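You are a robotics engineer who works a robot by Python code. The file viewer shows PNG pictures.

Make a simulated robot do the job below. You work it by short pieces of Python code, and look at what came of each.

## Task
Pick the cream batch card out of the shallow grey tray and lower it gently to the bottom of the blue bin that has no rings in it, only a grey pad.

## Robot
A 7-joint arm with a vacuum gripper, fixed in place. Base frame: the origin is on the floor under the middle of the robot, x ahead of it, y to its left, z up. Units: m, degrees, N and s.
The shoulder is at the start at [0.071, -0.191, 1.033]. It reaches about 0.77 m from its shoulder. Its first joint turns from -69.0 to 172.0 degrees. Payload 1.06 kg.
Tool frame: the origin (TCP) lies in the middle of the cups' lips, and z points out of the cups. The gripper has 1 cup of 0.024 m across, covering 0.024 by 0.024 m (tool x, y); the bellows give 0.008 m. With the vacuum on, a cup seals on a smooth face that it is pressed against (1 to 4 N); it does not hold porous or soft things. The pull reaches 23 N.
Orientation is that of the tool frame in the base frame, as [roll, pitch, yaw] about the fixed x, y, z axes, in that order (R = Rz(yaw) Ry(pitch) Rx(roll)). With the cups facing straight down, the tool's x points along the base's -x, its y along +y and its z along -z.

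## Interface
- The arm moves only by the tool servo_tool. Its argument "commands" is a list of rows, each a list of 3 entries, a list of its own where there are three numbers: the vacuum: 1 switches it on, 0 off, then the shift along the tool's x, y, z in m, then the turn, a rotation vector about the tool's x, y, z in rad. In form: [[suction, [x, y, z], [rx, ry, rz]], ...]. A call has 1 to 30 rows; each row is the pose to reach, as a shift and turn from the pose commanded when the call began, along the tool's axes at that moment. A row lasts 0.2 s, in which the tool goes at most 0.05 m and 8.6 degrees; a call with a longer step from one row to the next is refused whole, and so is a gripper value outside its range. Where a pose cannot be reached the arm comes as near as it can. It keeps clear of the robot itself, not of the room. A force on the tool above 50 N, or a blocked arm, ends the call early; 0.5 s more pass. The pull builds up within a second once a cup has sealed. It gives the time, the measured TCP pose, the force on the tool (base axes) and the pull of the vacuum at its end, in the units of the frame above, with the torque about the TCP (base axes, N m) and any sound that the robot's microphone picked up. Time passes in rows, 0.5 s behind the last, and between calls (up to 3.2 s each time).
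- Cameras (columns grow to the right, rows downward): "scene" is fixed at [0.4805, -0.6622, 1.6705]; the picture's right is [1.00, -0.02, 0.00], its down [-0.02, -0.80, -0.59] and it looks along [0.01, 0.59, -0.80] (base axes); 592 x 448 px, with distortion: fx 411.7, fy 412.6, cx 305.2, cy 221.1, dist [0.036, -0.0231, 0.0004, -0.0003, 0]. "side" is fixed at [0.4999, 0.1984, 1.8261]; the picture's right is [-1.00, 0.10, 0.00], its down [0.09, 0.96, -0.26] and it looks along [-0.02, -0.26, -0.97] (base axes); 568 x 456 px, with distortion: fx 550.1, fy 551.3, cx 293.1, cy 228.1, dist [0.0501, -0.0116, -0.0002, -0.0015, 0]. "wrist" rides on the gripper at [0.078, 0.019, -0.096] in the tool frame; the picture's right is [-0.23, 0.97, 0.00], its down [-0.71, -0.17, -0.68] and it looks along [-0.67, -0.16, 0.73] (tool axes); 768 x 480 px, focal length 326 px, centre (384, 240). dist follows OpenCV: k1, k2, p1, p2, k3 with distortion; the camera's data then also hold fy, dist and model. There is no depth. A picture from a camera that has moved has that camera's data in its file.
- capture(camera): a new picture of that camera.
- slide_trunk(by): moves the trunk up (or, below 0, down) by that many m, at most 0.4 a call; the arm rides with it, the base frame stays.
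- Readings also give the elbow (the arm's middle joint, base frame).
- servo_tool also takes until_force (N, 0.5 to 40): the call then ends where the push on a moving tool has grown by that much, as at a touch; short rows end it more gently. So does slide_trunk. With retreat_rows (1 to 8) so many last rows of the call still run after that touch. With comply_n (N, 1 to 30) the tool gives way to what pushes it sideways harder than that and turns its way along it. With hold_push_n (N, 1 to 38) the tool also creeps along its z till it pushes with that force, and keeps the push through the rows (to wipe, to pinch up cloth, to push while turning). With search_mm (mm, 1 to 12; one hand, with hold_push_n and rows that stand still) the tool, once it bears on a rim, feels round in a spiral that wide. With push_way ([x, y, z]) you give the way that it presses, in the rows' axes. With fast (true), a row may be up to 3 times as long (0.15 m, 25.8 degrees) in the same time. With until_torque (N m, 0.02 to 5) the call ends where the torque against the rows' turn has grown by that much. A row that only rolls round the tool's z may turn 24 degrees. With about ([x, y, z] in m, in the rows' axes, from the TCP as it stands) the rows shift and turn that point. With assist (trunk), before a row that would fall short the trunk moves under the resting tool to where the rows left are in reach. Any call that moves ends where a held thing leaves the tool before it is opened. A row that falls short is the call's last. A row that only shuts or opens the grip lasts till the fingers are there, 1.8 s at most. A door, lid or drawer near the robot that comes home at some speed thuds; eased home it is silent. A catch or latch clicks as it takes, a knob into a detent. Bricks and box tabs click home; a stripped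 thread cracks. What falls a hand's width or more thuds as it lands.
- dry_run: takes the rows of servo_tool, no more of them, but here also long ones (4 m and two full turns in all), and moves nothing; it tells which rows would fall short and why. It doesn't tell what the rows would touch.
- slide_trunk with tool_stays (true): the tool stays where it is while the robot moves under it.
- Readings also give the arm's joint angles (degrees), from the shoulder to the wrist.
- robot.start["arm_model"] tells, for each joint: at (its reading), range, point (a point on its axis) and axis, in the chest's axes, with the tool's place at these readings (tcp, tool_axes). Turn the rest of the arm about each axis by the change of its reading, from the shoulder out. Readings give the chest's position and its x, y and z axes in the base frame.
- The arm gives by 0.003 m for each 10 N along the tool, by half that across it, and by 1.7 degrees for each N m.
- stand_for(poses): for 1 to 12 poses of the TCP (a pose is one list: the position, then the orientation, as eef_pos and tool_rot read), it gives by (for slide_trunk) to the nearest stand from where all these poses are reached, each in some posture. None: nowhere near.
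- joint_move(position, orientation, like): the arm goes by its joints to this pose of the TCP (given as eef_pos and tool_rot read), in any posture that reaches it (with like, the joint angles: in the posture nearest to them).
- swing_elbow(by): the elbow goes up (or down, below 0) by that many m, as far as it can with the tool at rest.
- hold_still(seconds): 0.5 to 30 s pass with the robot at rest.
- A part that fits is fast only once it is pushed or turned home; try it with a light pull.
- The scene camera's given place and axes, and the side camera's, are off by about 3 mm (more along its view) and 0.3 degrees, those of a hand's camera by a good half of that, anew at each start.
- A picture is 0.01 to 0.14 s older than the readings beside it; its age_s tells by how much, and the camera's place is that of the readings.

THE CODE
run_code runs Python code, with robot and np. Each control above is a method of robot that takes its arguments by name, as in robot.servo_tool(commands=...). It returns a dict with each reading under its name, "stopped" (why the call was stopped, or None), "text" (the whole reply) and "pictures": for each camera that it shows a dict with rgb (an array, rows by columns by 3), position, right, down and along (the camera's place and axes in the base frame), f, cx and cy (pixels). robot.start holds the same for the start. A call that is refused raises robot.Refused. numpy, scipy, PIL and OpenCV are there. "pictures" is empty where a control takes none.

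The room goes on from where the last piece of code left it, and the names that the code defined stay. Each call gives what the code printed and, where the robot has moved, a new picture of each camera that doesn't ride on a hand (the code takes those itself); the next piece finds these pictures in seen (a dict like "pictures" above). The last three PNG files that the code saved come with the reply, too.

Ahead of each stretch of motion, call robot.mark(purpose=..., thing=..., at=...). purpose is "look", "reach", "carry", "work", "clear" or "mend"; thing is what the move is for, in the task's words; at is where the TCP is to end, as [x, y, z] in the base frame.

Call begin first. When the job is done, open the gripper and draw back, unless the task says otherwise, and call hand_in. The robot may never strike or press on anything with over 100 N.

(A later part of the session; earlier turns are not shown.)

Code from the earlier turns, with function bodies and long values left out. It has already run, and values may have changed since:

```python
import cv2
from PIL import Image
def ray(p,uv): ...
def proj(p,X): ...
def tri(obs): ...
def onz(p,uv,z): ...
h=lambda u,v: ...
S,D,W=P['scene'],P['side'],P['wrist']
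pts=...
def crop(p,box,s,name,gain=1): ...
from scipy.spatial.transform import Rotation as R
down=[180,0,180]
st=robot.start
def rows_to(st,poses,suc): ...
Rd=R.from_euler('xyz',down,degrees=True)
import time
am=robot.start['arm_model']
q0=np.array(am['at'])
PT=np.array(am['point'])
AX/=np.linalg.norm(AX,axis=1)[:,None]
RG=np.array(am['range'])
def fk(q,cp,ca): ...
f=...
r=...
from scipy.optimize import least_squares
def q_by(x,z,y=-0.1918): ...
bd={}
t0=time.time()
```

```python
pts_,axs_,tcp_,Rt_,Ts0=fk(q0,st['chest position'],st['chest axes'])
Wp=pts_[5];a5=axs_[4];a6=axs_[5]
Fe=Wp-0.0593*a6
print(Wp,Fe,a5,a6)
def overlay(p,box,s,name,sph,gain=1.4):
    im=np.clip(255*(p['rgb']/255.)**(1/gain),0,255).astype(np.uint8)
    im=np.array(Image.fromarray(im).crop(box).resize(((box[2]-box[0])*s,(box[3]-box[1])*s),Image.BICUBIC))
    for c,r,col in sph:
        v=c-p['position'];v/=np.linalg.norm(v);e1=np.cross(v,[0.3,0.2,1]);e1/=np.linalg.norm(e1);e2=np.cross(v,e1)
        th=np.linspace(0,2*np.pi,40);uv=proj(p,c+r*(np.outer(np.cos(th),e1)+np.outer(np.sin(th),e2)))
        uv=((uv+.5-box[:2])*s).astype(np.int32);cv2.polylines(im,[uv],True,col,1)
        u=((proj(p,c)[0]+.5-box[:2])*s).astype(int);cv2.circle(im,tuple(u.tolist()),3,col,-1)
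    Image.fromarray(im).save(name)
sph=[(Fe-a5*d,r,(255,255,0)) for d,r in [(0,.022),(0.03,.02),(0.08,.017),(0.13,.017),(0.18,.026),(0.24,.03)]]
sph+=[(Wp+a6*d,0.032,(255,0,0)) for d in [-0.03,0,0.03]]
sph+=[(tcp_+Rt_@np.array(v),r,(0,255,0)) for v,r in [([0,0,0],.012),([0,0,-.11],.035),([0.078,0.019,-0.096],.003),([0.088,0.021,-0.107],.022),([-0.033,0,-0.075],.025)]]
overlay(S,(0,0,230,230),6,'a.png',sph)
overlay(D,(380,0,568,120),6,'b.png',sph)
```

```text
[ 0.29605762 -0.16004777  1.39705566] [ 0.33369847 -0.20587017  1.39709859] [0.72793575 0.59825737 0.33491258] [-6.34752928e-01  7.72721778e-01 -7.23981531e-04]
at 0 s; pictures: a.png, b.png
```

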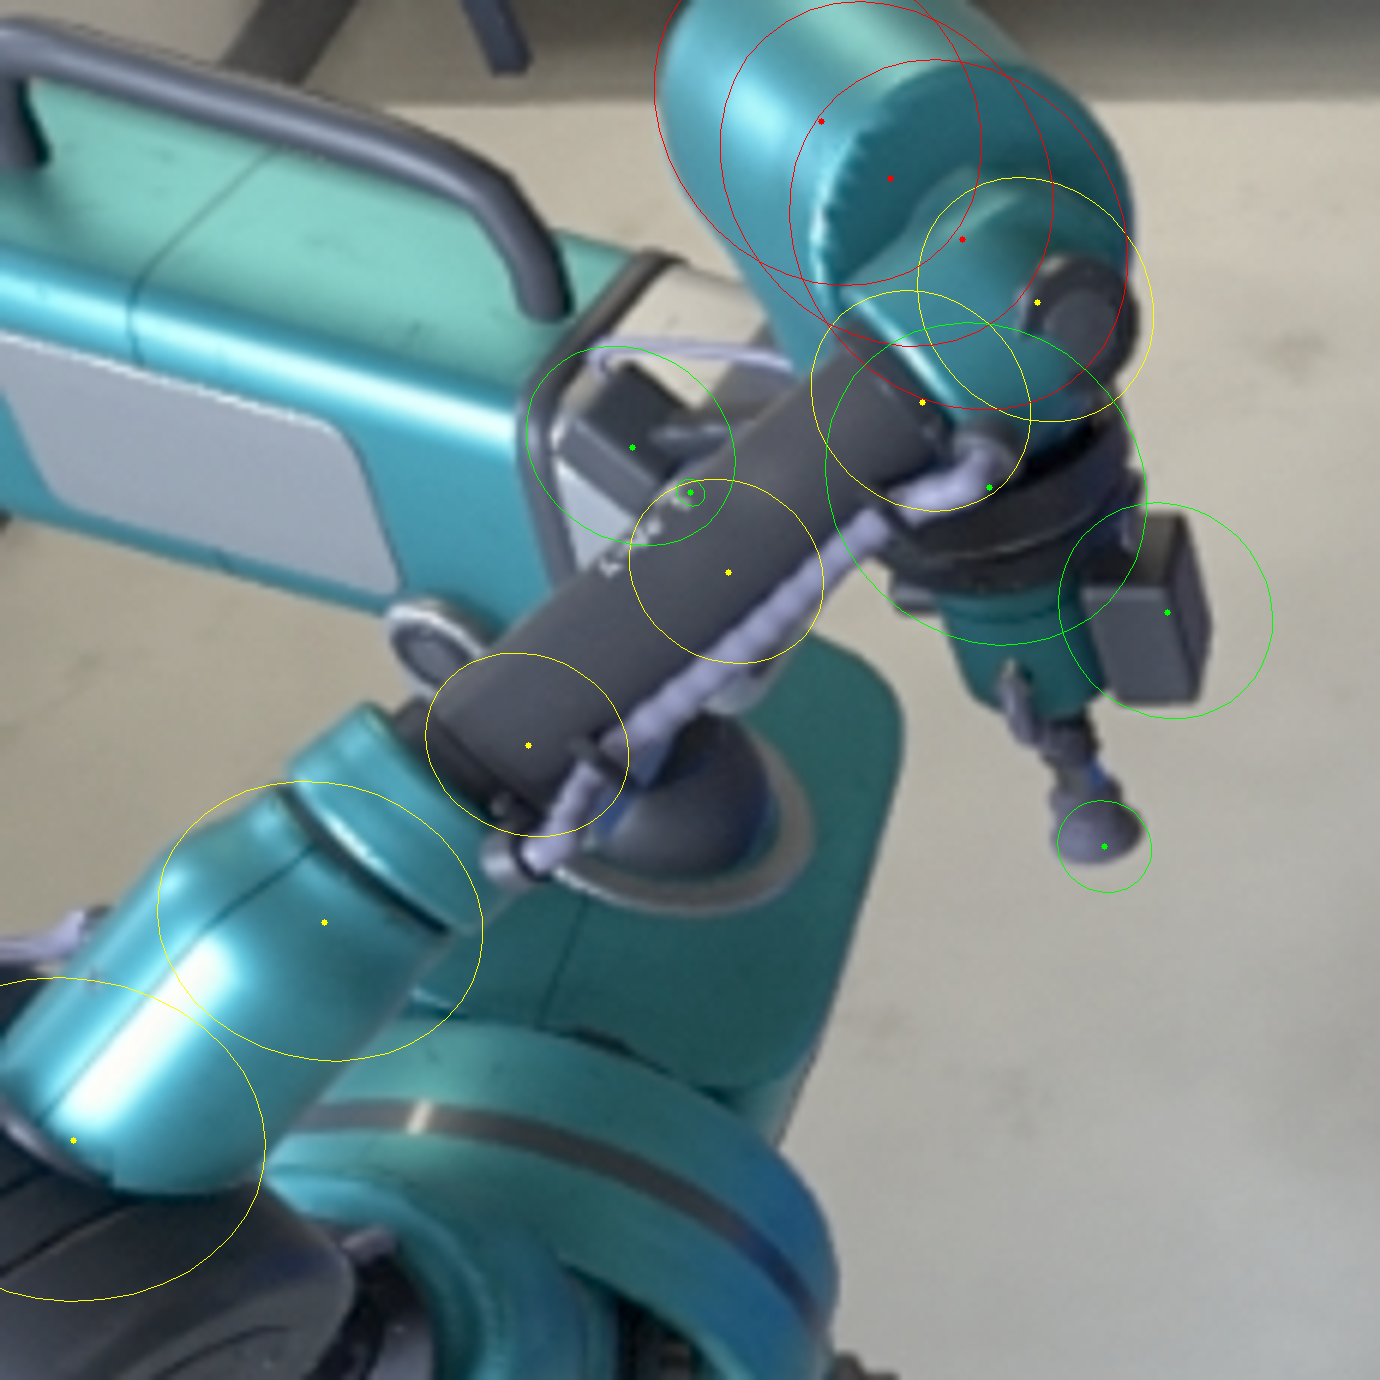

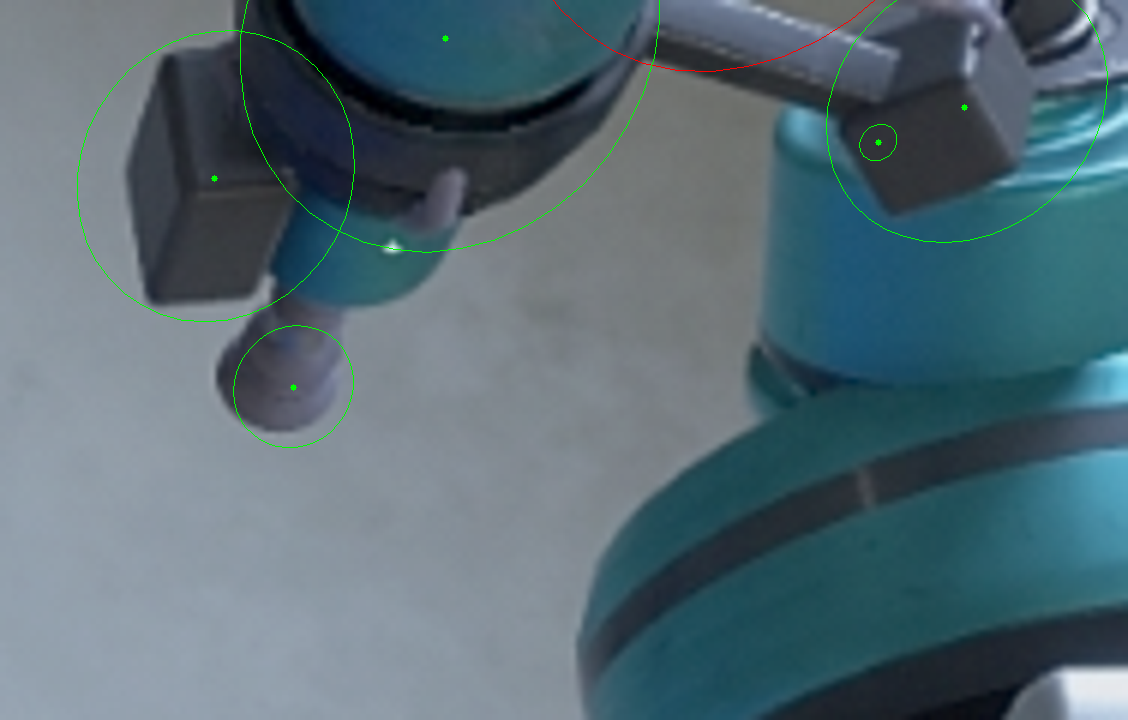

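```python
cD=lambda u,v:(110+u/4-.5,150+v/4-.5)
cS=lambda u,v:(270+u/6-.5,100+v/6-.5)
cW=lambda u,v:(400+u/4-.5,40+v/4-.5)
obs={k:pts[k] for k in pts if k.startswith('card')}
obs.update({
'sn-':[(S,cS(258,808)),(D,cD(624,70)),(W,cW(87,654))],
'sn0':[(S,cS(511,800)),(D,cD(405,96)),(W,cW(130,831))],
'sn+':[(S,cS(743,791)),(D,cD(208,118)),(W,cW(162,961))],
'sf-':[(S,cS(200,110)),(D,cD(737,1002)),(W,cW(1325,385))],
'sf0':[(S,cS(407,104)),(D,cD(493,1035)),(W,cW(1205,627))],
'sf+':[(S,cS(592,99)),(D,cD(271,1067)),(W,cW(1126,793))]})
keys=list(obs);X0=np.array([tri(obs[k])[0] for k in keys])
def adj(p,d):
    q=dict(p);Rr=R.from_rotvec(d[3:]);q['position']=p['position']+d[:3]
    for k in ['right','down','along']:q[k]=Rr.apply(p[k])
    return q
def res(x):
    cams=[adj(c,x[6*i:6*i+6]) for i,c in enumerate([S,D,W])];Xs=x[18:].reshape(-1,3);r=[]
    for k,Xk in zip(keys,Xs):
        for i,(p,uv) in enumerate(obs[k]):r+=list((proj(cams[i],Xk)[0]-uv)/0.5)
    r+=list((proj(cams[0],np.array(st['eef_pos']))[0]-np.array([1097/6-.5,832/6-.5]))/1.5)
    r+=list((proj(cams[1],np.array(st['eef_pos']))[0]-np.array([380+276/6-.5,380/6-.5]))/1.5)
    for i,s in enumerate([1,1,.6]):r+=list(x[6*i:6*i+3]/(0.003*s))+list(x[6*i+3:6*i+6]/(np.radians(.3)*s))
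    return np.array(r)
s=least_squares(res,np.r_[np.zeros(18),X0.ravel()]);print(s.cost,np.round(s.x[:18],4))
S2,D2,W2=[adj(c,s.x[6*i:6*i+6]) for i,c in enumerate([S,D,W])];camadj=s.x[:18].copy()
XB=dict(zip(keys,s.x[18:].reshape(-1,3)))
for k in keys:print(k,np.round(XB[k],4))
zr=np.mean([XB[k][2] for k in keys if k[0]=='s'])
for n,uv in [('in-x a',(738,140)),('in-x b',(838,920)),('hinge a',(772,140)),('hinge b',(882,900)),('in+x a',(82,200)),('in+x b',(119,1000)),('in-y',(405,110)),('in+y',(493,1020))]:print(n,np.round(onz(D2,cD(*uv),zr),4))
for n,uv in [('W in-x a',(200,522)),('W in-x b',(1300,262))]:print(n,np.round(onz(W2,cW(*uv),zr),4))
print(tri([(S2,cS(598,497)),(D2,cD(304,974)),(W2,cW(762,541))]))
print(tri([(S2,cS(178,510)),(D2,cD(762,910))]))
print(tri([(W2,cW(180,665)),(D2,cD(270,338))]))
for uv in [(272,338),(684,290),(758,908),(306,972)]:print(np.round(onz(D2,cD(*uv),0.695),4))
```

```text
4.5416411981628135 [ 0.0007 -0.0025 -0.0005 -0.002  -0.0015 -0.0022 -0.0026 -0.     -0.0013
  0.0014  0.0025  0.      0.0005  0.0007  0.0009 -0.0006  0.0003  0.0001]
card -x+y [ 0.5413 -0.3082  0.6822]
card +x+y [ 0.6163 -0.3094  0.6834]
card +x-y [ 0.6157 -0.4347  0.684 ]
card -x-y [ 0.5402 -0.4348  0.6817]
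sn- [ 0.5095 -0.1548  0.9281]
sn0 [ 0.6039 -0.1521  0.9269]
sn+ [ 0.6889 -0.1497  0.9275]
sf- [0.4971 0.2333 0.9279]
sf0 [0.5922 0.2358 0.9268]
sf+ [0.6775 0.2391 0.9259]
in-x a [ 0.463  -0.1186  0.9272]
in-x b [0.4548 0.2067 0.9272]
hinge a [ 0.4484 -0.1172  0.9272]
hinge b [0.4368 0.2009 0.9272]
in+x a [ 0.7435 -0.1177  0.9272]
in+x b [0.7345 0.2086 0.9272]
in-y [ 0.6049 -0.1457  0.9272]
in+y [0.5917 0.2306 0.9272]
W in-x a [ 0.4643 -0.1095  0.9272]
W in-x b [0.4529 0.2092 0.9272]
(array([0.70734565, 0.21005293, 0.68423376]), [array([-0.1,  0.1]), array([0.6, 0.8]), array([-0.8,  0.8])])
(array([0.48242009, 0.20060896, 0.69067936]), [array([-0.6,  0. ]), array([-0.9,  0.1])])
(array([ 0.71065568, -0.11326961,  0.69177416]), [array([-0.4,  0.5]), array([0.4, 0.6])])
[ 0.7097 -0.1136  0.695 ]
[ 0.4909 -0.1193  0.695 ]
[0.4826 0.1995 0.695 ]
[0.7054 0.2076 0.695 ]
at 0 s; pictures: none, as the robot has not moved
```

```python
from scipy.optimize import minimize
BC=np.array([0.5988,0.0425]);BY=np.radians(1.7);ZR=0.928
def segd(p,a,b):
    a=np.array(a);b=np.array(b);t=np.clip(((p-a)@(b-a))/((b-a)@(b-a)),0,1);return np.linalg.norm(p-(a+t[:,None]*(b-a)),axis=1)
def bin_d(Xs):
    d=Xs[:,:2]-BC;c,s_=np.cos(BY),np.sin(BY);u=np.abs(d[:,0]*c+d[:,1]*s_);v=np.abs(-d[:,0]*s_+d[:,1]*c);z=Xs[:,2]
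    out=[]
    for w,hi,lo,ho,o,oh in [(u,.139,.113,.161,v,.2),(v,.187,.163,.2,u,.161)]:
        p=np.c_[w,z]
        prof=[(lo,.685),(hi-.005,ZR-.015),(hi,ZR),(ho,ZR),(ho+.01,.79),(lo,.685)]
        dd=np.min([segd(p,prof[i],prof[i+1]) for i in range(5)],axis=0)
        ins=np.array([cv2.pointPolygonTest(np.array(prof,np.float32),(float(a),float(b)),False)>0 for a,b in p])
        e=np.maximum(o-oh,0)
        out.append(np.where(ins,np.where(e>0,e,-dd),np.hypot(dd,e)))
    return np.minimum(*out)
fd=np.arange(0,0.28,0.008);fr=np.interp(fd,[0,.03,.04,.14,.15,.19,.21,.28],[.022,.021,.017,.017,.025,.026,.031,.04])
def spheres(q,cp,ca):
    p,a,tcp,Rt,_=fk(q,cp,ca);Wp=p[5];Fe=Wp-0.0593*a[5]
    G={'fore':(Fe-np.outer(fd,a[4]),fr),
       'wrist':(Wp+np.outer([-.03,0,.025],a[5]),np.full(3,.036)),
       'tool':(tcp+np.array([[0,0,-.15],[0,0,-.11],[-.033,0,-.075]])@Rt.T,np.array([.035,.035,.025])),
       'cam':(tcp+np.array([[.088,.021,-.107]])@Rt.T,np.array([.022])),
       'upper':(p[1]+np.outer(np.linspace(0,1,8),p[3]-p[1]),np.full(8,.05))}
    return G,p,tcp,Rt
def clear(q,cp,ca):
    G,p,tcp,Rt=spheres(q,cp,ca)
    return {k:round(float(np.min(bin_d(c)-r)),4) for k,(c,r) in G.items()}
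def chest(by):
    sx=np.interp(by,[-.3,-.2,-.1,0,.1],[.144,.115,.088,.07,.049]);ph=np.radians(31.2-80*by)
    ca=R.from_euler('y',ph).as_matrix().T
    return np.array([sx,-0.0004,1.0326+by])-0.02*ca[0],ca
def ik(pos,Rt,cp,ca,qi,sw=None):
    def f(q):
        p,a,tcp,Rr,_=fk(q,cp,ca)
        r=list((tcp-pos)*10)+list(R.from_matrix(Rr@Rt.T).as_rotvec())
        if sw is not None:r.append(np.radians(swivel(p)-sw)*0.3)
        else:r+=list((q-qi)*1e-4)
        return r
    s=least_squares(f,np.clip(qi,RG[:,0]+.01,RG[:,1]-.01),bounds=(RG[:,0],RG[:,1]),x_scale=50,max_nfev=60)
    return s.x,np.linalg.norm(s.fun[:6])
def swivel(p):
    u=p[5]-p[1];u/=np.linalg.norm(u);up=np.array([0,0,1.])-u*u[2];up/=np.linalg.norm(up);rt=np.cross(u,up);e=p[3]-p[1]
    return np.degrees(np.arctan2(e@rt,e@up))
print('swivel now',swivel(pts_))
Ry=lambda yaw:R.from_euler('xyz',[180,0,yaw],degrees=True)
for yaw in [90,-90,180]:
    q,e=ik(np.array([.56,-.03,.688]),Ry(yaw).as_matrix(),*chest(0),np.array([100,20,100,60,-90,50,0.]),10);print(yaw,np.round(q),e,clear(q,*chest(0)))
    q,e=ik(np.array([.56,-.03,.688]),Ry(yaw).as_matrix(),*chest(0),q0,10);print(yaw,np.round(q),e,clear(q,*chest(0)),swivel(fk(q,*chest(0))[0]))
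```

```text
swivel now 58.80142589236866
90 [120. -23. 147.  40.  36.  66. -90.] 0.19344841549198039 {'fore': 0.001, 'wrist': 0.0526, 'tool': 0.0459, 'cam': 0.0919, 'upper': 0.0665}
90 [-66. 147.  67.  78. -84.  35. -48.] 0.6567809878852503 {'fore': -0.0116, 'wrist': -0.0471, 'tool': -0.0183, 'cam': 0.0255, 'upper': 0.1625} 74.92198764013989
-90 [ 124.    1. -147.   50.  -45.   52.  121.] 0.03136172755357112 {'fore': 0.0086, 'wrist': 0.0345, 'tool': 0.0431, 'cam': -0.008, 'upper': 0.0714}
-90 [ -66.  147.   69.   91. -131.   33. -172.] 0.8322961172747549 {'fore': -0.0302, 'wrist': -0.0529, 'tool': -0.0525, 'cam': -0.0059, 'upper': 0.1624} 70.32636478784659
180 [  65.   -8.    8.   67. -164.   96.  172.] 0.4982949647506181 {'fore': -0.028, 'wrist': -0.0441, 'tool': -0.003, 'cam': -0.0383, 'upper': 0.1223}
180 [ -66.  147.   67.   78.  -84.   35. -138.] 0.6569727457309951 {'fore': -0.0116, 'wrist': -0.0471, 'tool': -0.0183, 'cam': -0.0088, 'upper': 0.1625} 74.92201250752258
at 0 s; pictures: none, as the robot has not moved
```

```python
def rodr(a,th):
    K=np.array([[0,-a[2],a[1]],[a[2],0,-a[0]],[-a[1],a[0],0]]);return np.eye(3)+np.sin(th)*K+(1-np.cos(th))*K@K
def fk(q,cp,ca):
    Rm=np.array(ca).T;t=np.array(cp,float);pts=[];axs=[]
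    for i in range(7):
        pts.append(Rm@PT[i]+t);axs.append(Rm@AX[i])
        Ri=rodr(AX[i],np.radians(q[i]-q0[i]));t=t+Rm@(PT[i]-Ri@PT[i]);Rm=Rm@Ri
    return np.array(pts),np.array(axs),Rm@np.array(am['tcp'])+t,Rm@np.array(am['tool_axes']).T,None
rng=np.random.default_rng(0)
def opt(by,qi,mar=4,zt=0.686):
    cp,ca=chest(by)
    def full(x):return np.r_[x[:6]*57.3,0]
    def eq(x):
        p,a,tcp,Rt,_=fk(full(x),cp,ca);return np.r_[(tcp[2]-zt)*5,Rt[0,2],Rt[1,2]]
    def ine(x):
        G,p,tcp,Rt=spheres(full(x),cp,ca)
        c=np.vstack([G['fore'][0],G['wrist'][0],G['tool'][0][:2]]);r=np.r_[G['fore'][1],G['wrist'][1],G['tool'][1][:2]]
        return np.r_[(bin_d(c)-r-x[6]/10)*10,(tcp[0]-.538)*10,(.66-tcp[0])*10,(tcp[1]+.04)*10,(.13-tcp[1])*10,-Rt[2,2]]
    s=minimize(lambda x:-x[6],np.r_[qi[:6]/57.3,-.2],constraints=[dict(type='eq',fun=eq),dict(type='ineq',fun=ine)],bounds=[((a+mar)/57.3,(b-mar)/57.3) for a,b in RG[:6]]+[(-1,1)],method='SLSQP',options=dict(maxiter=60))
    return full(s.x),s.x[6]/10,np.abs(eq(s.x)).max()<2e-3 and ine(s.x).min()>-5e-3
t0=time.time()
for by in [0.05,0,-.05,-.1,-.2,-.3]:
    for qi in [[124,1,-140,50,-45,52,0],[124,1,-140,50,135,-52,0],[120,-18,140,40,36,66,0],[120,-18,140,40,-144,-66,0],[-40,140,40,60,-60,60,0],[-40,140,40,60,120,-60,0]]:
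        q,c,ok=opt(by,np.array(qi,float))
        if ok and c>-0.01:
            f=fk(q,*chest(by));print(by,np.round(q),round(c,4),np.round(f[2],3),round(swivel(f[0])))
print(time.time()-t0)
```

```text
0.05 [ 111.    1. -143.   42.  -49.   52.    0.] 0.008 [ 0.538 -0.029  0.686] 54
0.05 [108. -19. 143.  32.  42.  55.   0.] 0.0031 [ 0.585 -0.04   0.686] 0
0 [ 124.    2. -143.   54.  -50.   52.    0.] 0.0108 [ 0.538 -0.019  0.686] 50
0 [ 124.   -6. -143.   53.  131.  -52.    0.] 0.0075 [ 0.592 -0.04   0.686] 24
0 [117. -19. 143.  32.  42.  60.   0.] -0.0035 [ 0.613 -0.04   0.686] -2
-0.05 [ 136.    2. -143.   62.  -48.   54.    0.] 0.0101 [ 0.538 -0.009  0.686] 47
-0.05 [ 138.   -4. -143.   64.  133.  -52.    0.] 0.01 [ 0.594 -0.04   0.686] 24
-0.05 [126. -19. 143.  32.  42.  66.   0.] -0.0093 [ 0.635 -0.04   0.686] -3
-0.1 [ 148.    3. -143.   68.  -45.   55.    0.] 0.007 [ 0.538 -0.005  0.686] 45
-0.1 [ 151.   -3. -143.   72.  137.  -53.    0.] 0.008 [ 0.593 -0.04   0.686] 23
5.430962800979614
at 0 s; pictures: none, as the robot has not moved
```

```python
ZP=0.688
def binuv(Xs):
    d=Xs[:,:2]-BC;c,s_=np.cos(BY),np.sin(BY);return d[:,0]*c+d[:,1]*s_,-d[:,0]*s_+d[:,1]*c
def opt2(by,qi,tilt,cyaw,mar=4):
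    cp,ca=chest(by)
    def full(x):return np.r_[x[:6]*57.3,0]
    def corners(tcp,Rt):
        z=Rt[:,2];ex=np.array([np.cos(cyaw),np.sin(cyaw),0]);ex=ex-z*(ex@z);ex/=np.linalg.norm(ex);ey=np.cross(z,ex)
        return np.array([tcp+a*.0375*ex+b*.0625*ey for a in(-1,1) for b in(-1,1)])
    def eq(x):
        p,a,tcp,Rt,_=fk(full(x),cp,ca);return np.r_[(corners(tcp,Rt)[:,2].min()-ZP+.002)*5]
    def ine(x):
        G,p,tcp,Rt=spheres(full(x),cp,ca)
        c=np.vstack([G['fore'][0],G['wrist'][0],G['tool'][0][:2]]);r=np.r_[G['fore'][1],G['wrist'][1],G['tool'][1][:2]]
        u,v=binuv(corners(tcp,Rt))
        return np.r_[(bin_d(c)-r-x[6]/10)*10,(.095-np.abs(u))*10,(.145-np.abs(v))*10,(-Rt[2,2]-np.cos(np.radians(tilt)))*20]
    s=minimize(lambda x:-x[6],np.r_[qi[:6]/57.3,-.2],constraints=[dict(type='eq',fun=eq),dict(type='ineq',fun=ine)],bounds=[((a+mar)/57.3,(b-mar)/57.3) for a,b in RG[:6]]+[(-1,1)],method='SLSQP',options=dict(maxiter=80))
    return full(s.x),s.x[6]/10,np.abs(eq(s.x)).max()<2e-3 and ine(s.x).min()>-5e-3
for tilt in [1,5,10,15,20]:
  for by in [0,-.05]:
    for qi in [[124,1,-140,50,-45,52,0],[124,1,-140,50,135,-52,0]]:
      for cy in [0,90]:
        q,c,ok=opt2(by,np.array(qi,float),tilt,np.radians(cy))
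        f=fk(q,*chest(by));print(tilt,by,cy,ok,np.round(q),round(c,4),np.round(f[2],3),np.round(f[3][:,2],2),round(swivel(f[0])))
```

```text
1 0 0 True [ 124.    2. -143.   52.  -50.   53.    0.] 0.0112 [ 0.545 -0.02   0.687] [ 0.01 -0.01 -1.  ] 50
1 0 90 True [ 120.   -1. -143.   41.  -46.   57.    0.] 0.0056 [ 0.569 -0.017  0.687] [ 0.01 -0.01 -1.  ] 54
1 0 0 True [ 124.   -6. -143.   53.  132.  -52.    0.] 0.0091 [ 0.592 -0.039  0.687] [-0.01  0.01 -1.  ] 23
1 0 90 True [ 125.   -3. -143.   55.  132.  -52.    0.] 0.012 [ 0.595 -0.063  0.687] [-0.01  0.01 -1.  ] 24
1 -0.05 0 True [ 136.    2. -143.   60.  -48.   54.    0.] 0.0109 [ 0.545 -0.009  0.687] [ 0.01 -0.01 -1.  ] 48
1 -0.05 90 True [ 133.   -1. -143.   50.  -45.   58.    0.] 0.0083 [ 0.569 -0.004  0.687] [ 0.01 -0.01 -1.  ] 50
1 -0.05 0 True [ 138.   -4. -143.   64.  134.  -52.    0.] 0.0115 [ 0.593 -0.039  0.687] [-0.01  0.01 -1.  ] 24
1 -0.05 90 True [ 139.   -1. -143.   67.  133.  -51.    0.] 0.0133 [ 0.594 -0.063  0.687] [-0.01  0.01 -1.  ] 26
5 0 0 True [ 125.    2. -143.   54.  -51.   48.    0.] 0.0158 [ 0.552 -0.013  0.691] [ 0.08  0.03 -1.  ] 50
5 0 90 True [ 123.    0. -143.   47.  -52.   54.    0.] 0.0148 [ 0.569 -0.024  0.692] [ 0.08 -0.04 -1.  ] 50
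5 0 0 True [ 125.   -5. -143.   52.  138.  -53.    0.] 0.0169 [ 0.59  -0.04   0.692] [-0.04  0.08 -1.  ] 21
5 0 90 True [ 125.   -4. -143.   54.  135.  -48.    0.] 0.0155 [ 0.603 -0.05   0.691] [ 0.03  0.08 -1.  ] 23
5 -0.05 0 True [ 137.    2. -143.   61.  -53.   55.    0.] 0.0178 [ 0.549 -0.023  0.692] [ 0.05 -0.07 -1.  ] 46
5 -0.05 90 True [ 135.    0. -143.   55.  -50.   56.    0.] 0.0155 [ 0.569 -0.013  0.692] [ 0.07 -0.05 -1.  ] 47
5 -0.05 0 True [ 139.   -3. -143.   64.  140.  -52.    0.] 0.0184 [ 0.589 -0.04   0.692] [-0.04  0.07 -1.  ] 23
5 -0.05 90 True [ 139.   -2. -143.   65.  140.  -54.    0.] 0.019 [ 0.585 -0.052  0.692] [-0.07  0.05 -1.  ] 24
10 0 0 True [ 125.    2. -143.   53.  -53.   44.    0.] 0.0188 [ 0.57  -0.008  0.696] [ 0.17  0.05 -0.98] 49
10 0 90 True [ 125.    1. -143.   50.  -59.   53.    0.] 0.0246 [ 0.571 -0.038  0.699] [ 0.14 -0.11 -0.98] 48
10 0 0 True [ 126.   -6. -143.   51.  146.  -54.    0.] 0.0237 [ 0.581 -0.028  0.699] [-0.09  0.15 -0.98] 20
10 0 90 True [ 125.   -5. -143.   52.  140.  -45.    0.] 0.0192 [ 0.608 -0.03   0.696] [ 0.05  0.17 -0.98] 21
10 -0.05 0 True [ 137.    2. -143.   61.  -52.   46.    0.] 0.018 [ 0.571 -0.001  0.695] [ 0.17  0.05 -0.98] 46
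10 -0.05 90 True [ 138.    1. -143.   58.  -57.   55.    0.] 0.0236 [ 0.571 -0.029  0.699] [ 0.14 -0.11 -0.98] 45
10 -0.05 0 True [ 139.   -3. -143.   62.  148.  -54.    0.] 0.025 [ 0.58  -0.028  0.699] [-0.1   0.14 -0.98] 21
10 -0.05 90 True [ 139.   -3. -143.   62.  147.  -56.    0.] 0.0248 [ 0.573 -0.034  0.698] [-0.13  0.11 -0.98] 22
15 0 0 True [ 125.    1. -143.   52.  -55.   40.    0.] 0.0209 [ 0.588 -0.005  0.7  ] [ 0.25  0.07 -0.97] 49
15 0 90 True [ 125.    0. -143.   48.  -63.   53.    0.] 0.0294 [ 0.589 -0.048  0.705] [ 0.2  -0.16 -0.97] 47
15 0 0 True [ 127.   -6. -143.   51.  153.  -55.    0.] 0.0287 [ 0.57  -0.01   0.705] [-0.13  0.22 -0.97] 19
15 0 90 True [ 125.   -5. -143.   51.  145.  -43.    0.] 0.0223 [ 0.611 -0.012  0.7  ] [ 0.08  0.25 -0.97] 20
15 -0.05 0 True [ 138.    0. -143.   56.  -61.   58.    0.] 0.028 [ 0.583 -0.042  0.704] [ 0.18 -0.19 -0.97] 44
15 -0.05 90 True [ 138.    1. -143.   56.  -62.   55.    0.] 0.0284 [ 0.589 -0.039  0.705] [ 0.21 -0.16 -0.97] 44
15 -0.05 0 True [ 140.   -5. -143.   61.  155.  -55.    0.] 0.0299 [ 0.571 -0.009  0.705] [-0.14  0.22 -0.97] 20
15 -0.05 90 True [ 140.   -4. -143.   61.  155.  -55.    0.] 0.0289 [ 0.569 -0.011  0.703] [-0.14  0.21 -0.97] 20
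20 0 0 True [ 125.    1. -143.   51.  -59.   36.    0.] 0.0222 [ 0.605 -0.003  0.704] [ 0.33  0.09 -0.94] 48
20 0 90 True [ 125.   -0. -143.   46.  -68.   53.    0.] 0.033 [ 0.605 -0.059  0.711] [ 0.27 -0.21 -0.94] 45
20 0 0 True [ 127.   -7. -143.   51.  155.  -44.    0.] 0.0291 [0.597 0.013 0.708] [ 0.02  0.34 -0.94] 18
20 0 90 True [ 126.   -6. -143.   50.  151.  -40.    0.] 0.0248 [0.615 0.006 0.705] [ 0.1   0.33 -0.94] 19
20 -0.05 0 True [ 137.   -2. -143.   53.  -66.   58.    0.] 0.0305 [ 0.599 -0.041  0.71 ] [ 0.25 -0.23 -0.94] 43
20 -0.05 90 True [ 138.    0. -143.   55.  -66.   55.    0.] 0.0322 [ 0.605 -0.05   0.711] [ 0.27 -0.21 -0.94] 43
20 -0.05 0 True [ 140.   -4. -142.   60.  160.  -56.    0.] 0.0333 [0.561 0.007 0.711] [-0.18  0.29 -0.94] 21
20 -0.05 90 True [ 140.   -5. -143.   60.  160.  -52.    0.] 0.0305 [0.569 0.006 0.706] [-0.13  0.3  -0.95] 19
at 0 s; pictures: none, as the robot has not moved
```

```python
CARD=np.mean([XB[k] for k in keys if k[0]=='c'],axis=0);print(CARD)
cp,ca=st['chest position'],st['chest axes']
def jpath(qa,qb,cp,ca,show=False):
    A=fk(qa,cp,ca)[2];B=fk(qb,cp,ca)[2];dev=0;cl=9
    for t in np.linspace(0,1,21):
        q=qa+(qb-qa)*t;p,a,tcp,Rt,_=fk(q,cp,ca);d=segd(tcp[None],A,B)[0];c=min(min(clear(q,cp,ca).values()),bin_d(tcp[None])[0])
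        dev=max(dev,d);cl=min(cl,c)
        if show:print(round(t,2),np.round(tcp,3),np.round(Rt[:,2],2),np.round(p[3],2),round(d,3),round(c,3))
    return round(dev,3),round(cl,3)
for z in [.75,.85,.95]:
  for sw in [30,50,70,90,110]:
    q,e=ik(np.r_[CARD[:2],z],Ry(90).as_matrix(),cp,ca,np.array([120,30,-130,50,-45,60,-100.]),sw)
    print(z,sw,np.round(q),round(e,4),jpath(q0,q,cp,ca))
for mar in [0,4,8,12,17]:
  for by in [0,-.05]:
    q,c,ok=opt2(by,np.array([124,1,-130,50,-45,52,0.]),8,0,mar);f=fk(q,*chest(by));print(mar,by,ok,np.round(q),round(c,4),np.round(f[2],3),np.round(f[3][:,2],2),round(swivel(f[0])))
```

```text
[ 0.5783572  -0.37175994  0.68285554]
0.75 30 [ 129.   38. -147.   44.  -44.   62.  -99.] 0.0125 (np.float64(0.224), 0.097)
0.75 50 [ 129.   38. -147.   43.  -43.   63. -100.] 0.0013 (np.float64(0.225), 0.099)
0.75 70 [ 120.   42. -119.   40.  -67.   71.  -96.] 0.0 (np.float64(0.244), 0.099)
0.75 90 [108.  44. -84.  39. -94.  81. -95.] 0.0 (np.float64(0.262), 0.099)
0.75 110 [  96.   41.  -50.   40. -120.   90.  -97.] 0.0 (np.float64(0.278), 0.099)
0.85 30 [ 142.   40. -147.   47.  -48.   73.  -97.] 0.0129 (np.float64(0.216), 0.104)
0.85 50 [ 142.   40. -147.   47.  -47.   73.  -98.] 0.0027 (np.float64(0.216), 0.105)
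0.85 70 [ 135.   44. -125.   45.  -65.   80.  -94.] 0.0 (np.float64(0.23), 0.107)
0.85 90 [121.  46. -90.  44. -90.  90. -93.] 0.0 (np.float64(0.246), 0.107)
0.85 110 [ 108.   44.  -55.   45. -115.  100.  -94.] 0.0 (np.float64(0.26), 0.107)
0.95 30 [ 152.   38. -147.   43.  -48.   85.  -99.] 0.018 (np.float64(0.216), 0.143)
0.95 50 [ 151.   38. -147.   42.  -47.   85.  -99.] 0.0056 (np.float64(0.216), 0.145)
0.95 70 [ 146.   41. -130.   40.  -61.   90.  -97.] 0.0 (np.float64(0.227), 0.154)
0.95 90 [135.  44. -96.  39. -86. 100. -95.] 0.0 (np.float64(0.245), 0.158)
0.95 110 [ 122.   42.  -61.   40. -113.  109.  -96.] 0.0 (np.float64(0.261), 0.158)
0 0 True [ 126.   -0. -147.   51.  -52.   54.    0.] 0.0253 [ 0.561 -0.04   0.696] [ 0.08 -0.12 -0.99] 45
0 -0.05 True [ 139.    1. -147.   60.  -51.   55.    0.] 0.0247 [ 0.561 -0.035  0.696] [ 0.08 -0.11 -0.99] 42
4 0 True [ 125.    1. -143.   51.  -57.   55.    0.] 0.0225 [ 0.559 -0.039  0.696] [ 0.08 -0.11 -0.99] 48
4 -0.05 True [ 138.    2. -143.   59.  -55.   57.    0.] 0.0215 [ 0.559 -0.03   0.696] [ 0.08 -0.11 -0.99] 46
8 0 True [ 124.    3. -139.   54.  -57.   47.    0.] 0.0146 [ 0.561 -0.008  0.694] [ 0.13  0.04 -0.99] 53
8 -0.05 True [ 136.    3. -139.   59.  -60.   58.    0.] 0.018 [ 0.556 -0.026  0.696] [ 0.08 -0.11 -0.99] 49
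12 0 True [ 123.    4. -135.   54.  -62.   49.    0.] 0.0111 [ 0.558 -0.005  0.694] [ 0.13  0.04 -0.99] 56
12 -0.05 True [ 135.    4. -135.   59.  -64.   60.    0.] 0.0144 [ 0.554 -0.022  0.696] [ 0.09 -0.11 -0.99] 52
17 0 True [ 121.    4. -130.   52.  -72.   60.    0.] 0.0115 [ 0.55  -0.03   0.696] [ 0.08 -0.11 -0.99] 59
17 -0.05 True [ 133.    5. -130.   60.  -70.   63.    0.] 0.0095 [ 0.55  -0.018  0.696] [ 0.09 -0.11 -0.99] 57
at 0 s; pictures: none, as the robot has not moved
```

```python
q,e=ik(np.r_[CARD[:2],.85],Ry(90).as_matrix(),cp,ca,np.array([120,30,-130,50,-45,60,-100.]),58)
print(q);jpath(q0,q,cp,ca,True)
for pos in [[.5,-.37,.9],[.45,-.33,.95],[.5,-.3,.95],[.55,-.33,.9],[.5,-.42,.9],[.4,-.3,1.0]]:
    q,e=ik(np.array(pos),Ry(90).as_matrix(),cp,ca,np.array([120,30,-130,50,-45,60,-100.]),55)
    print(pos,np.round(q),round(e,4),jpath(q0,q,cp,ca))
```

```text
[ 141.08522478   40.73784872 -143.26311723   46.78512099  -50.37681105
   73.94613458  -96.97594193]
0.0 [ 0.296 -0.16   1.214] [ 0.  0. -1.] [ 0.13 -0.36  1.28] 0.0 0.322
0.05 [ 0.309 -0.207  1.222] [ 0.06  0.1  -0.99] [ 0.1  -0.38  1.27] 0.045 0.326
0.1 [ 0.318 -0.257  1.223] [ 0.13  0.2  -0.97] [ 0.08 -0.4   1.25] 0.089 0.335
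0.15 [ 0.324 -0.307  1.216] [ 0.19  0.28 -0.94] [ 0.07 -0.42  1.23] 0.129 0.339
0.2 [ 0.328 -0.354  1.2  ] [ 0.24  0.37 -0.9 ] [ 0.05 -0.44  1.2 ] 0.164 0.339
0.25 [ 0.334 -0.396  1.175] [ 0.29  0.44 -0.85] [ 0.05 -0.46  1.17] 0.192 0.339
0.3 [ 0.341 -0.43   1.142] [ 0.32  0.5  -0.8 ] [ 0.05 -0.47  1.14] 0.21 0.339
0.35 [ 0.352 -0.454  1.104] [ 0.34  0.56 -0.76] [ 0.05 -0.48  1.12] 0.218 0.339
0.4 [ 0.366 -0.468  1.063] [ 0.34  0.61 -0.72] [ 0.06 -0.49  1.09] 0.216 0.339
0.45 [ 0.383 -0.472  1.02 ] [ 0.33  0.65 -0.69] [ 0.07 -0.49  1.06] 0.204 0.329
0.5 [ 0.403 -0.466  0.979] [ 0.3   0.68 -0.66] [ 0.09 -0.49  1.04] 0.183 0.311
0.55 [ 0.424 -0.452  0.941] [ 0.26  0.71 -0.66] [ 0.11 -0.49  1.02] 0.158 0.291
0.6 [ 0.445 -0.433  0.906] [ 0.21  0.72 -0.66] [ 0.14 -0.49  1.01] 0.13 0.268
0.65 [ 0.465 -0.41   0.877] [ 0.15  0.71 -0.69] [ 0.16 -0.48  1.  ] 0.103 0.244
0.7 [ 0.483 -0.388  0.853] [ 0.09  0.69 -0.72] [ 0.19 -0.47  1.  ] 0.084 0.22
0.75 [ 0.499 -0.368  0.834] [ 0.03  0.63 -0.77] [ 0.21 -0.46  1.  ] 0.073 0.19
0.8 [ 0.515 -0.353  0.821] [-0.01  0.56 -0.83] [ 0.24 -0.44  1.01] 0.069 0.16
0.85 [ 0.53  -0.345  0.814] [-0.04  0.46 -0.89] [ 0.26 -0.43  1.03] 0.065 0.135
0.9 [ 0.545 -0.346  0.816] [-0.05  0.33 -0.94] [ 0.28 -0.41  1.05] 0.054 0.117
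0.95 [ 0.561 -0.355  0.827] [-0.04  0.17 -0.98] [ 0.29 -0.39  1.07] 0.033 0.108
1.0 [ 0.578 -0.372  0.85 ] [-0. -0. -1.] [ 0.3  -0.38  1.09] 0.0 0.107
[0.5, -0.37, 0.9] [ 161.   54. -147.   74.  -62.   76.  -85.] 0.0071 (np.float64(0.189), 0.117)
[0.45, -0.33, 0.95] [ 170.   59. -141.   88.  -67.   86.  -73.] 0.0284 (np.float64(0.186), 0.128)
[0.5, -0.3, 0.95] [ 167.   46. -147.   79.  -56.   79.  -76.] 0.0046 (np.float64(0.199), np.float64(0.101))
[0.55, -0.33, 0.9] [ 154.   42. -147.   63.  -52.   75.  -87.] 0.0012 (np.float64(0.209), 0.086)
[0.5, -0.42, 0.9] [ 160.   57. -147.   66.  -62.   79.  -94.] 0.0089 (np.float64(0.182), 0.159)
[0.4, -0.3, 1.0] [ 170.   65. -125.   98.  -70.  100.  -62.] 0.036 (np.float64(0.18), np.float64(0.156))
at 0 s; pictures: none, as the robot has not moved
```

```python
for pos in [[.55,-.40,.8],[.54,-.39,.82],[.53,-.38,.82],[.52,-.38,.8],[.53,-.39,.83],[.55,-.42,.82]]:
  for sw in [52,58,64]:
    q,e=ik(np.array(pos),Ry(90).as_matrix(),cp,ca,np.array([120,30,-130,50,-45,60,-100.]),sw)
    print(pos,sw,np.round(q),round(e,4),jpath(q0,q,cp,ca))
```

```text
[0.55, -0.4, 0.8] 52 [ 140.   46. -147.   53.  -51.   66.  -98.] 0.0015 (np.float64(0.204), 0.126)
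[0.55, -0.4, 0.8] 58 [ 138.   48. -142.   53.  -55.   68.  -97.] 0.0 (np.float64(0.207), 0.129)
[0.55, -0.4, 0.8] 64 [ 134.   50. -133.   52.  -62.   71.  -96.] 0.0 (np.float64(0.212), 0.13)
[0.54, -0.39, 0.82] 52 [ 145.   48. -147.   59.  -54.   67.  -94.] 0.0026 (np.float64(0.201), 0.116)
[0.54, -0.39, 0.82] 58 [ 144.   49. -145.   59.  -56.   68.  -94.] 0.0 (np.float64(0.202), 0.117)
[0.54, -0.39, 0.82] 64 [ 140.   51. -135.   58.  -63.   72.  -92.] 0.0 (np.float64(0.207), 0.121)
[0.53, -0.38, 0.82] 52 [ 147.   49. -147.   64.  -57.   67.  -91.] 0.0031 (np.float64(0.199), 0.105)
[0.53, -0.38, 0.82] 58 [ 146.   50. -146.   64.  -58.   67.  -91.] 0.0 (np.float64(0.2), 0.106)
[0.53, -0.38, 0.82] 64 [ 142.   52. -136.   63.  -64.   71.  -89.] 0.0 (np.float64(0.205), 0.111)
[0.52, -0.38, 0.8] 52 [ 145.   51. -147.   67.  -58.   64.  -90.] 0.003 (np.float64(0.199), 0.103)
[0.52, -0.38, 0.8] 58 [ 144.   52. -145.   66.  -60.   64.  -89.] 0.0 (np.float64(0.2), 0.104)
[0.52, -0.38, 0.8] 64 [ 140.   54. -135.   66.  -66.   68.  -87.] 0.0 (np.float64(0.204), 0.109)
[0.53, -0.39, 0.83] 52 [ 148.   50. -147.   63.  -57.   68.  -93.] 0.0037 (np.float64(0.197), 0.115)
[0.53, -0.39, 0.83] 58 [ 147.   50. -147.   63.  -57.   68.  -92.] 0.0 (np.float64(0.197), 0.116)
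[0.53, -0.39, 0.83] 64 [ 143.   53. -137.   62.  -63.   72.  -91.] 0.0 (np.float64(0.202), 0.121)
[0.55, -0.42, 0.82] 52 [ 141.   47. -147.   50.  -51.   69. -101.] 0.0022 (np.float64(0.2), 0.147)
[0.55, -0.42, 0.82] 58 [ 140.   48. -144.   50.  -53.   70. -101.] 0.0 (np.float64(0.202), 0.149)
[0.55, -0.42, 0.82] 64 [ 137.   50. -135.   49.  -60.   73.  -99.] 0.0 (np.float64(0.207), 0.151)
at 0 s; pictures: none, as the robot has not moved
```

```python
hov=np.array([.53,-.40,.82])
q,e=ik(hov,Ry(90).as_matrix(),cp,ca,np.array([120,30,-130,50,-45,60,-100.]),61)
print(np.round(q),jpath(q0,q,cp,ca))
robot.mark(purpose='reach',thing='cream batch card',at=[float(v) for v in CARD])
try:
    r=robot.joint_move(position=hov.tolist(),orientation=[180,0,90],like=q.tolist());print(r['text']);cur=r
    w=robot.capture(camera='wrist')['pictures']['wrist'];Image.fromarray(w['rgb']).resize((1536,960),Image.LANCZOS).save('wrist.png')
except robot.Refused as ex:print('refused',ex)
```

```text
[ 144.   52. -141.   61.  -60.   69.  -93.] (np.float64(0.2), 0.128)
clock: 4.9
eef_pos: [0.5304, -0.3998, 0.8198]
tool_rot: [179.9, 0.1, 90.1]
force: [0.3, 0.9, -0.3]
torque: [0.02, 0.0, 0.01]
pull: 0.0
joint angles: [141.1, 53.6, -135.9, 60.3, -63.9, 71.1, -92.5]
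elbow: [0.2618, -0.4218, 1.0801]
trunk travel left (down, up): [-0.328, 0.165]
chest position: [0.054, 0.0001, 1.0444]
chest axes: [[0.8555, 0.0, -0.5177], [0.0, 1.0, 0.0], [0.5177, 0.0, 0.8555]]
at 5 s; pictures: scene, side, wrist.png
```

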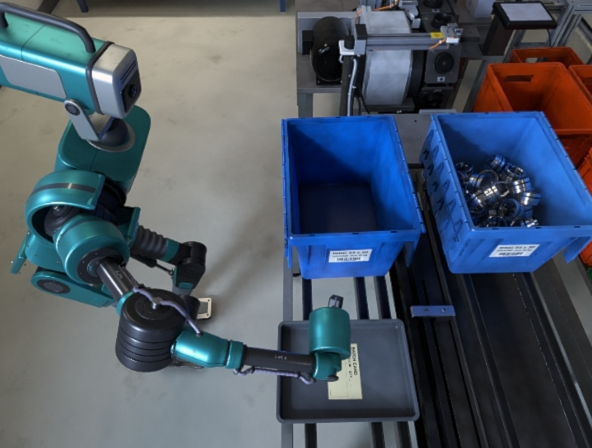

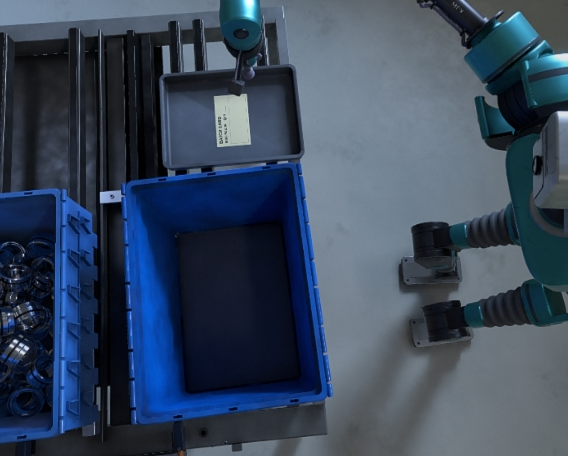

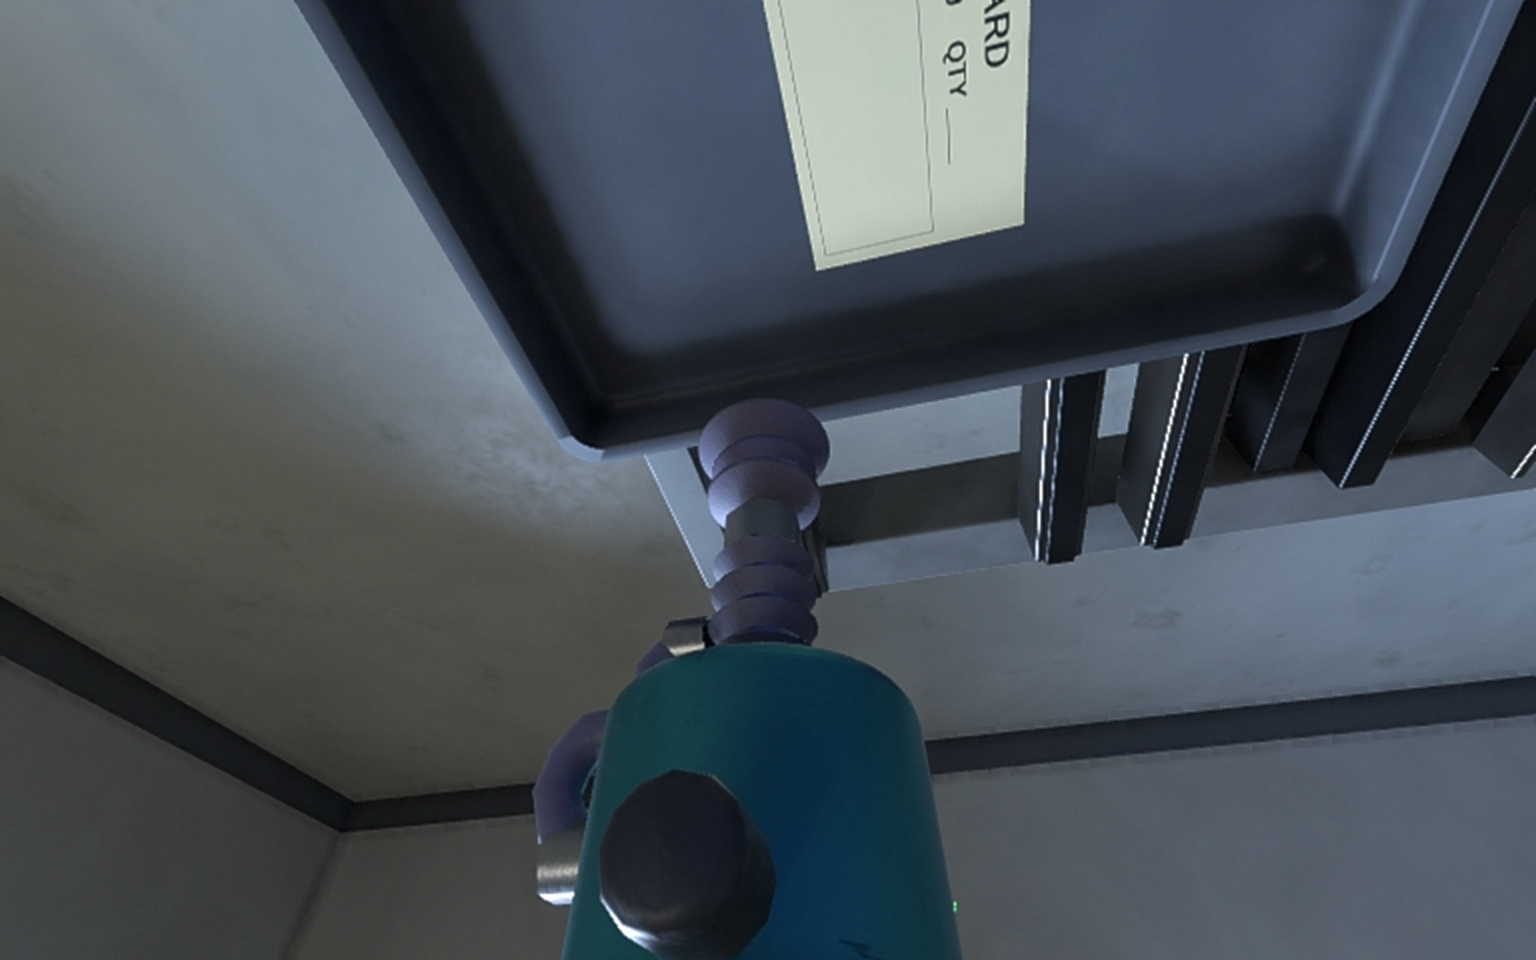

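```python
for k,uv in [('card -x-y',h(816,270)),('card +x-y',h(1024,223))]:
    print(tri([(S2,obs[k][0][1]),(D2,obs[k][1][1]),(W2,obs[k][2][1]),(w,uv)]),onz(w,uv,.683))
def state(r):
    q=np.array(r['joint angles']);p,a,tcp,Rt,_=fk(q,r['chest position'],r['chest axes'])
    print('fk err',np.round(tcp-r['eef_pos'],4),np.round(p[3]-r['elbow'],4),'sw',round(swivel(p),1),clear(q,r['chest position'],r['chest axes']))
state(cur)
def bez(ps,n,ease=True):
    ps=np.array(ps,float);from math import comb
    tt=np.linspace(0,1,400);m=len(ps)-1
    c=sum(comb(m,i)*np.outer((1-tt)**(m-i)*tt**i,ps[i]) for i in range(m+1))
    L=np.r_[0,np.cumsum(np.linalg.norm(np.diff(c,axis=0),axis=1))]
    v=np.ones(n)
    if ease and n>3:v[0]=v[-1]=.5
    s_=np.cumsum(v)/v.sum()*L[-1]
    return np.array([np.interp(s_,L,c[:,i]) for i in range(3)]).T
path=bez([cur['eef_pos'],np.r_[CARD[:2],.76],np.r_[CARD[:2],.698]],6)
rows=rows_to(cur,[(p,Ry(90)) for p in path],0)
print(robot.dry_run(commands=rows+rows_to(cur,[(np.r_[CARD[:2],.672],Ry(90))],0))['text'])
print(ik(np.r_[CARD[:2],.675],Ry(90).as_matrix(),cur['chest position'],cur['chest axes'],np.array(cur['joint angles']),60))
```

```text
(array([ 0.54039737, -0.43460406,  0.68108307]), [array([0.1, 0. ]), array([-0. ,  0.3]), array([ 0.1, -0. ]), array([-0.2,  1.2])]) [ 0.54078008 -0.43277252  0.683     ]
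(array([ 0.61595085, -0.43428802,  0.68330447]), [array([ 0.2, -0.2]), array([-0.1,  0.2]), array([ 0.3, -0.3]), array([-0.3,  2.3])]) [ 0.61618713 -0.43276923  0.683     ]
fk err [0.0009 0.0001 0.0012] [-0.0002 -0.0003  0.0011] sw 64.4 {'fore': 0.2869, 'wrist': 0.1923, 'tool': 0.2047, 'cam': 0.1304, 'upper': 0.2864}
every row is in reach
(array([ 113.12803579,   35.00708847, -136.77858201,   30.33722075,
        -45.34232672,   60.58243717, -104.06902327]), np.float64(1.0679842805837689e-14))
at 5 s; pictures: scene, side
```

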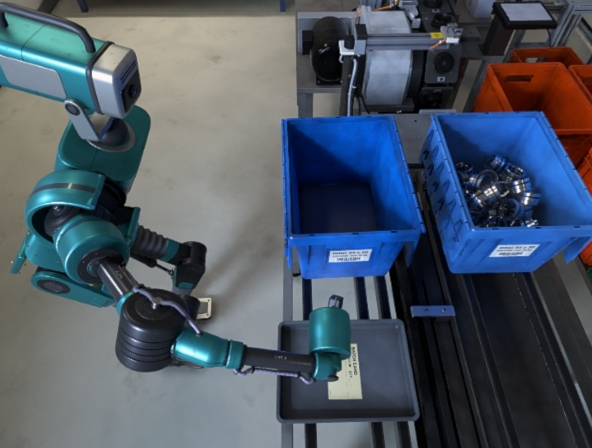

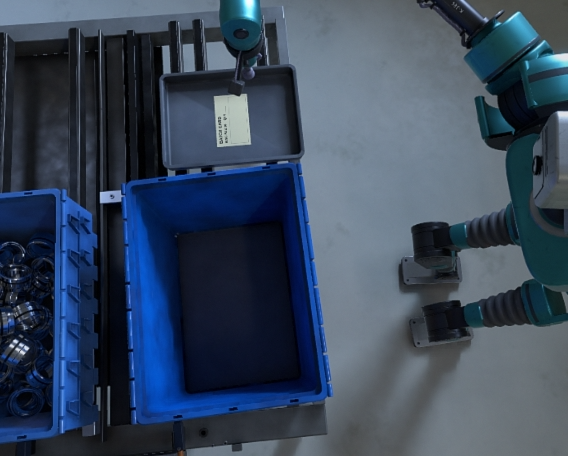

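```python
robot.mark(purpose='reach',thing='cream batch card',at=[float(CARD[0]),float(CARD[1]),0.68])
cur=robot.servo_tool(commands=rows);print(cur['text']);state(cur)
if not cur['stopped']:
    cur=robot.servo_tool(commands=rows_to(cur,[(np.r_[CARD[:2],z],Ry(90)) for z in np.arange(.695,.670,-.003)],1),until_force=3);print(cur['text']);state(cur)
w=robot.capture(camera='wrist')['pictures']['wrist'];Image.fromarray(w['rgb']).save('wrist.png')
```

```text
clock: 6.5
eef_pos: [0.5774, -0.3716, 0.6984]
tool_rot: [-179.9, -0.2, 90.1]
force: [1.0, -0.7, -0.4]
torque: [0.02, -0.03, 0.0]
pull: 0.0
joint angles: [112.9, 38.9, -120.1, 33.4, -62.5, 65.9, -99.9]
elbow: [0.3156, -0.3646, 0.9818]
joints allow a turn about the tool's z of: [270.0, -70.0]
trunk travel left (down, up): [-0.328, 0.165]
chest position: [0.0541, 0.0001, 1.044]
chest axes: [[0.8553, 0.0, -0.5182], [0.0, 1.0, 0.0], [0.5182, 0.0, 0.8553]]
fk err [ 0.0007  0.0007 -0.0002] [0.0013 0.0033 0.0015] sw 68.8 {'fore': 0.2166, 'wrist': 0.149, 'tool': 0.1688, 'cam': 0.0945, 'upper': 0.1925}
clock: 8.3
eef_pos: [0.5788, -0.3708, 0.6843]
tool_rot: [-179.6, 0.6, 89.4]
force: [0.1, 2.4, 5.7]
torque: [-0.26, 0.24, -0.17]
pull: 7.7
joint angles: [110.5, 36.7, -119.8, 29.3, -61.9, 65.7, -100.6]
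elbow: [0.3175, -0.3519, 0.9747]
joints allow a turn about the tool's z of: [270.0, -70.0]
trunk travel left (down, up): [-0.328, 0.164]
chest position: [0.0537, 0.0005, 1.044]
chest axes: [[0.8555, -0.0002, -0.5177], [0.0, 1.0, -0.0004], [0.5177, 0.0004, 0.8555]]
stopped in row 7: the force on the tool changed by as much as was asked; the commanded pose now lies on the row's line, as far along as the tool got
fk err [0.0009 0.0001 0.0012] [ 0.003   0.0008 -0.0024] sw 69.6 {'fore': 0.206, 'wrist': 0.1457, 'tool': 0.1666, 'cam': 0.0925, 'upper': 0.1799}
at 8 s; pictures: scene, side, wrist.png
```

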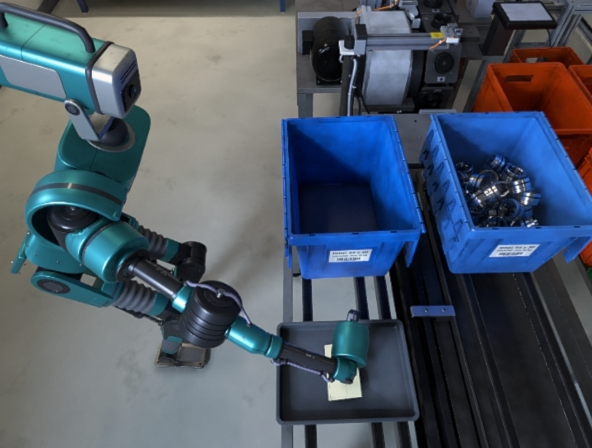

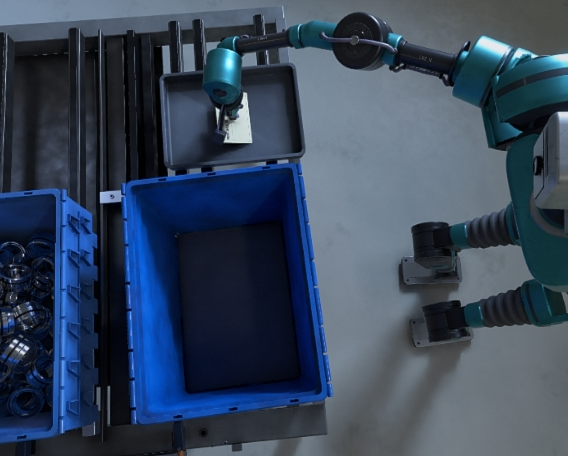

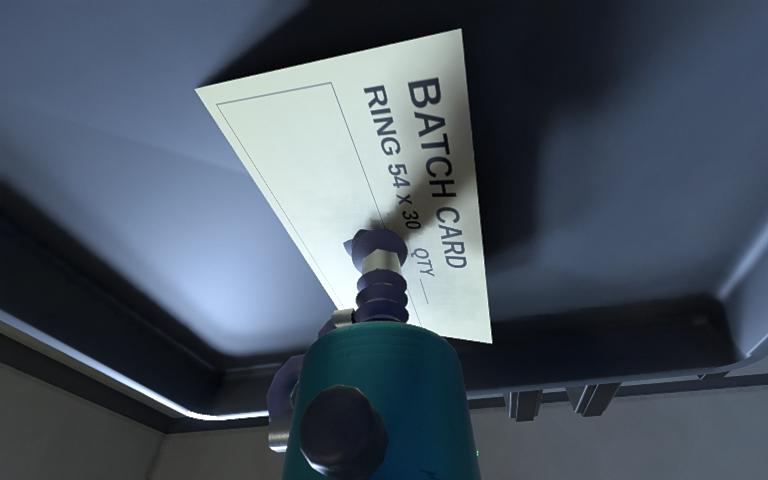

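```python
N={c:robot.capture(camera=c) for c in ['scene','side','wrist']}
print(N['wrist']['text'])
N={c:N[c]['pictures'][c] for c in N}
def pair(a,b,box,s,name,g=1.4):
    f=lambda p:np.array(Image.fromarray(np.clip(255*(p['rgb']/255.)**(1/g),0,255).astype(np.uint8)).crop(box).resize(((box[2]-box[0])*s,(box[3]-box[1])*s),Image.BICUBIC))
    Image.fromarray(np.vstack([f(a),f(b)])).save(name)
pair(S,N['scene'],(265,305,435,435),5,'a.png');pair(D,N['side'],(150,50,320,180),5,'b.png')
crop(N['wrist'],(0,0,768,480),2,'wrist.png',1.3)
w=N['wrist']
for z in [.683,.688,.692,.696]:
    c=[onz(w,uv,z) for uv in [(195,89),(461,29),(493,343)]];print(z,np.round(c,4).tolist(),np.linalg.norm(c[0]-c[1]),np.linalg.norm(c[2]-c[1]))
```

```text
taken
0.683 [[0.5392, -0.3112, 0.683], [0.6143, -0.3149, 0.683], [0.6187, -0.4794, 0.683]] 0.07521754889445999 0.1645003915503208
0.688 [[0.5423, -0.3102, 0.688], [0.6136, -0.3138, 0.688], [0.6178, -0.4697, 0.688]] 0.07134434864242813 0.15602972257244663
0.692 [[0.5449, -0.3094, 0.692], [0.613, -0.3128, 0.692], [0.617, -0.462, 0.692]] 0.0682457884408026 0.14925318739014704
0.696 [[0.5474, -0.3086, 0.696], [0.6125, -0.3119, 0.696], [0.6163, -0.4543, 0.696]] 0.06514722823917708 0.14247665220784755
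at 8 s; pictures: a.png, b.png, wrist.png
```

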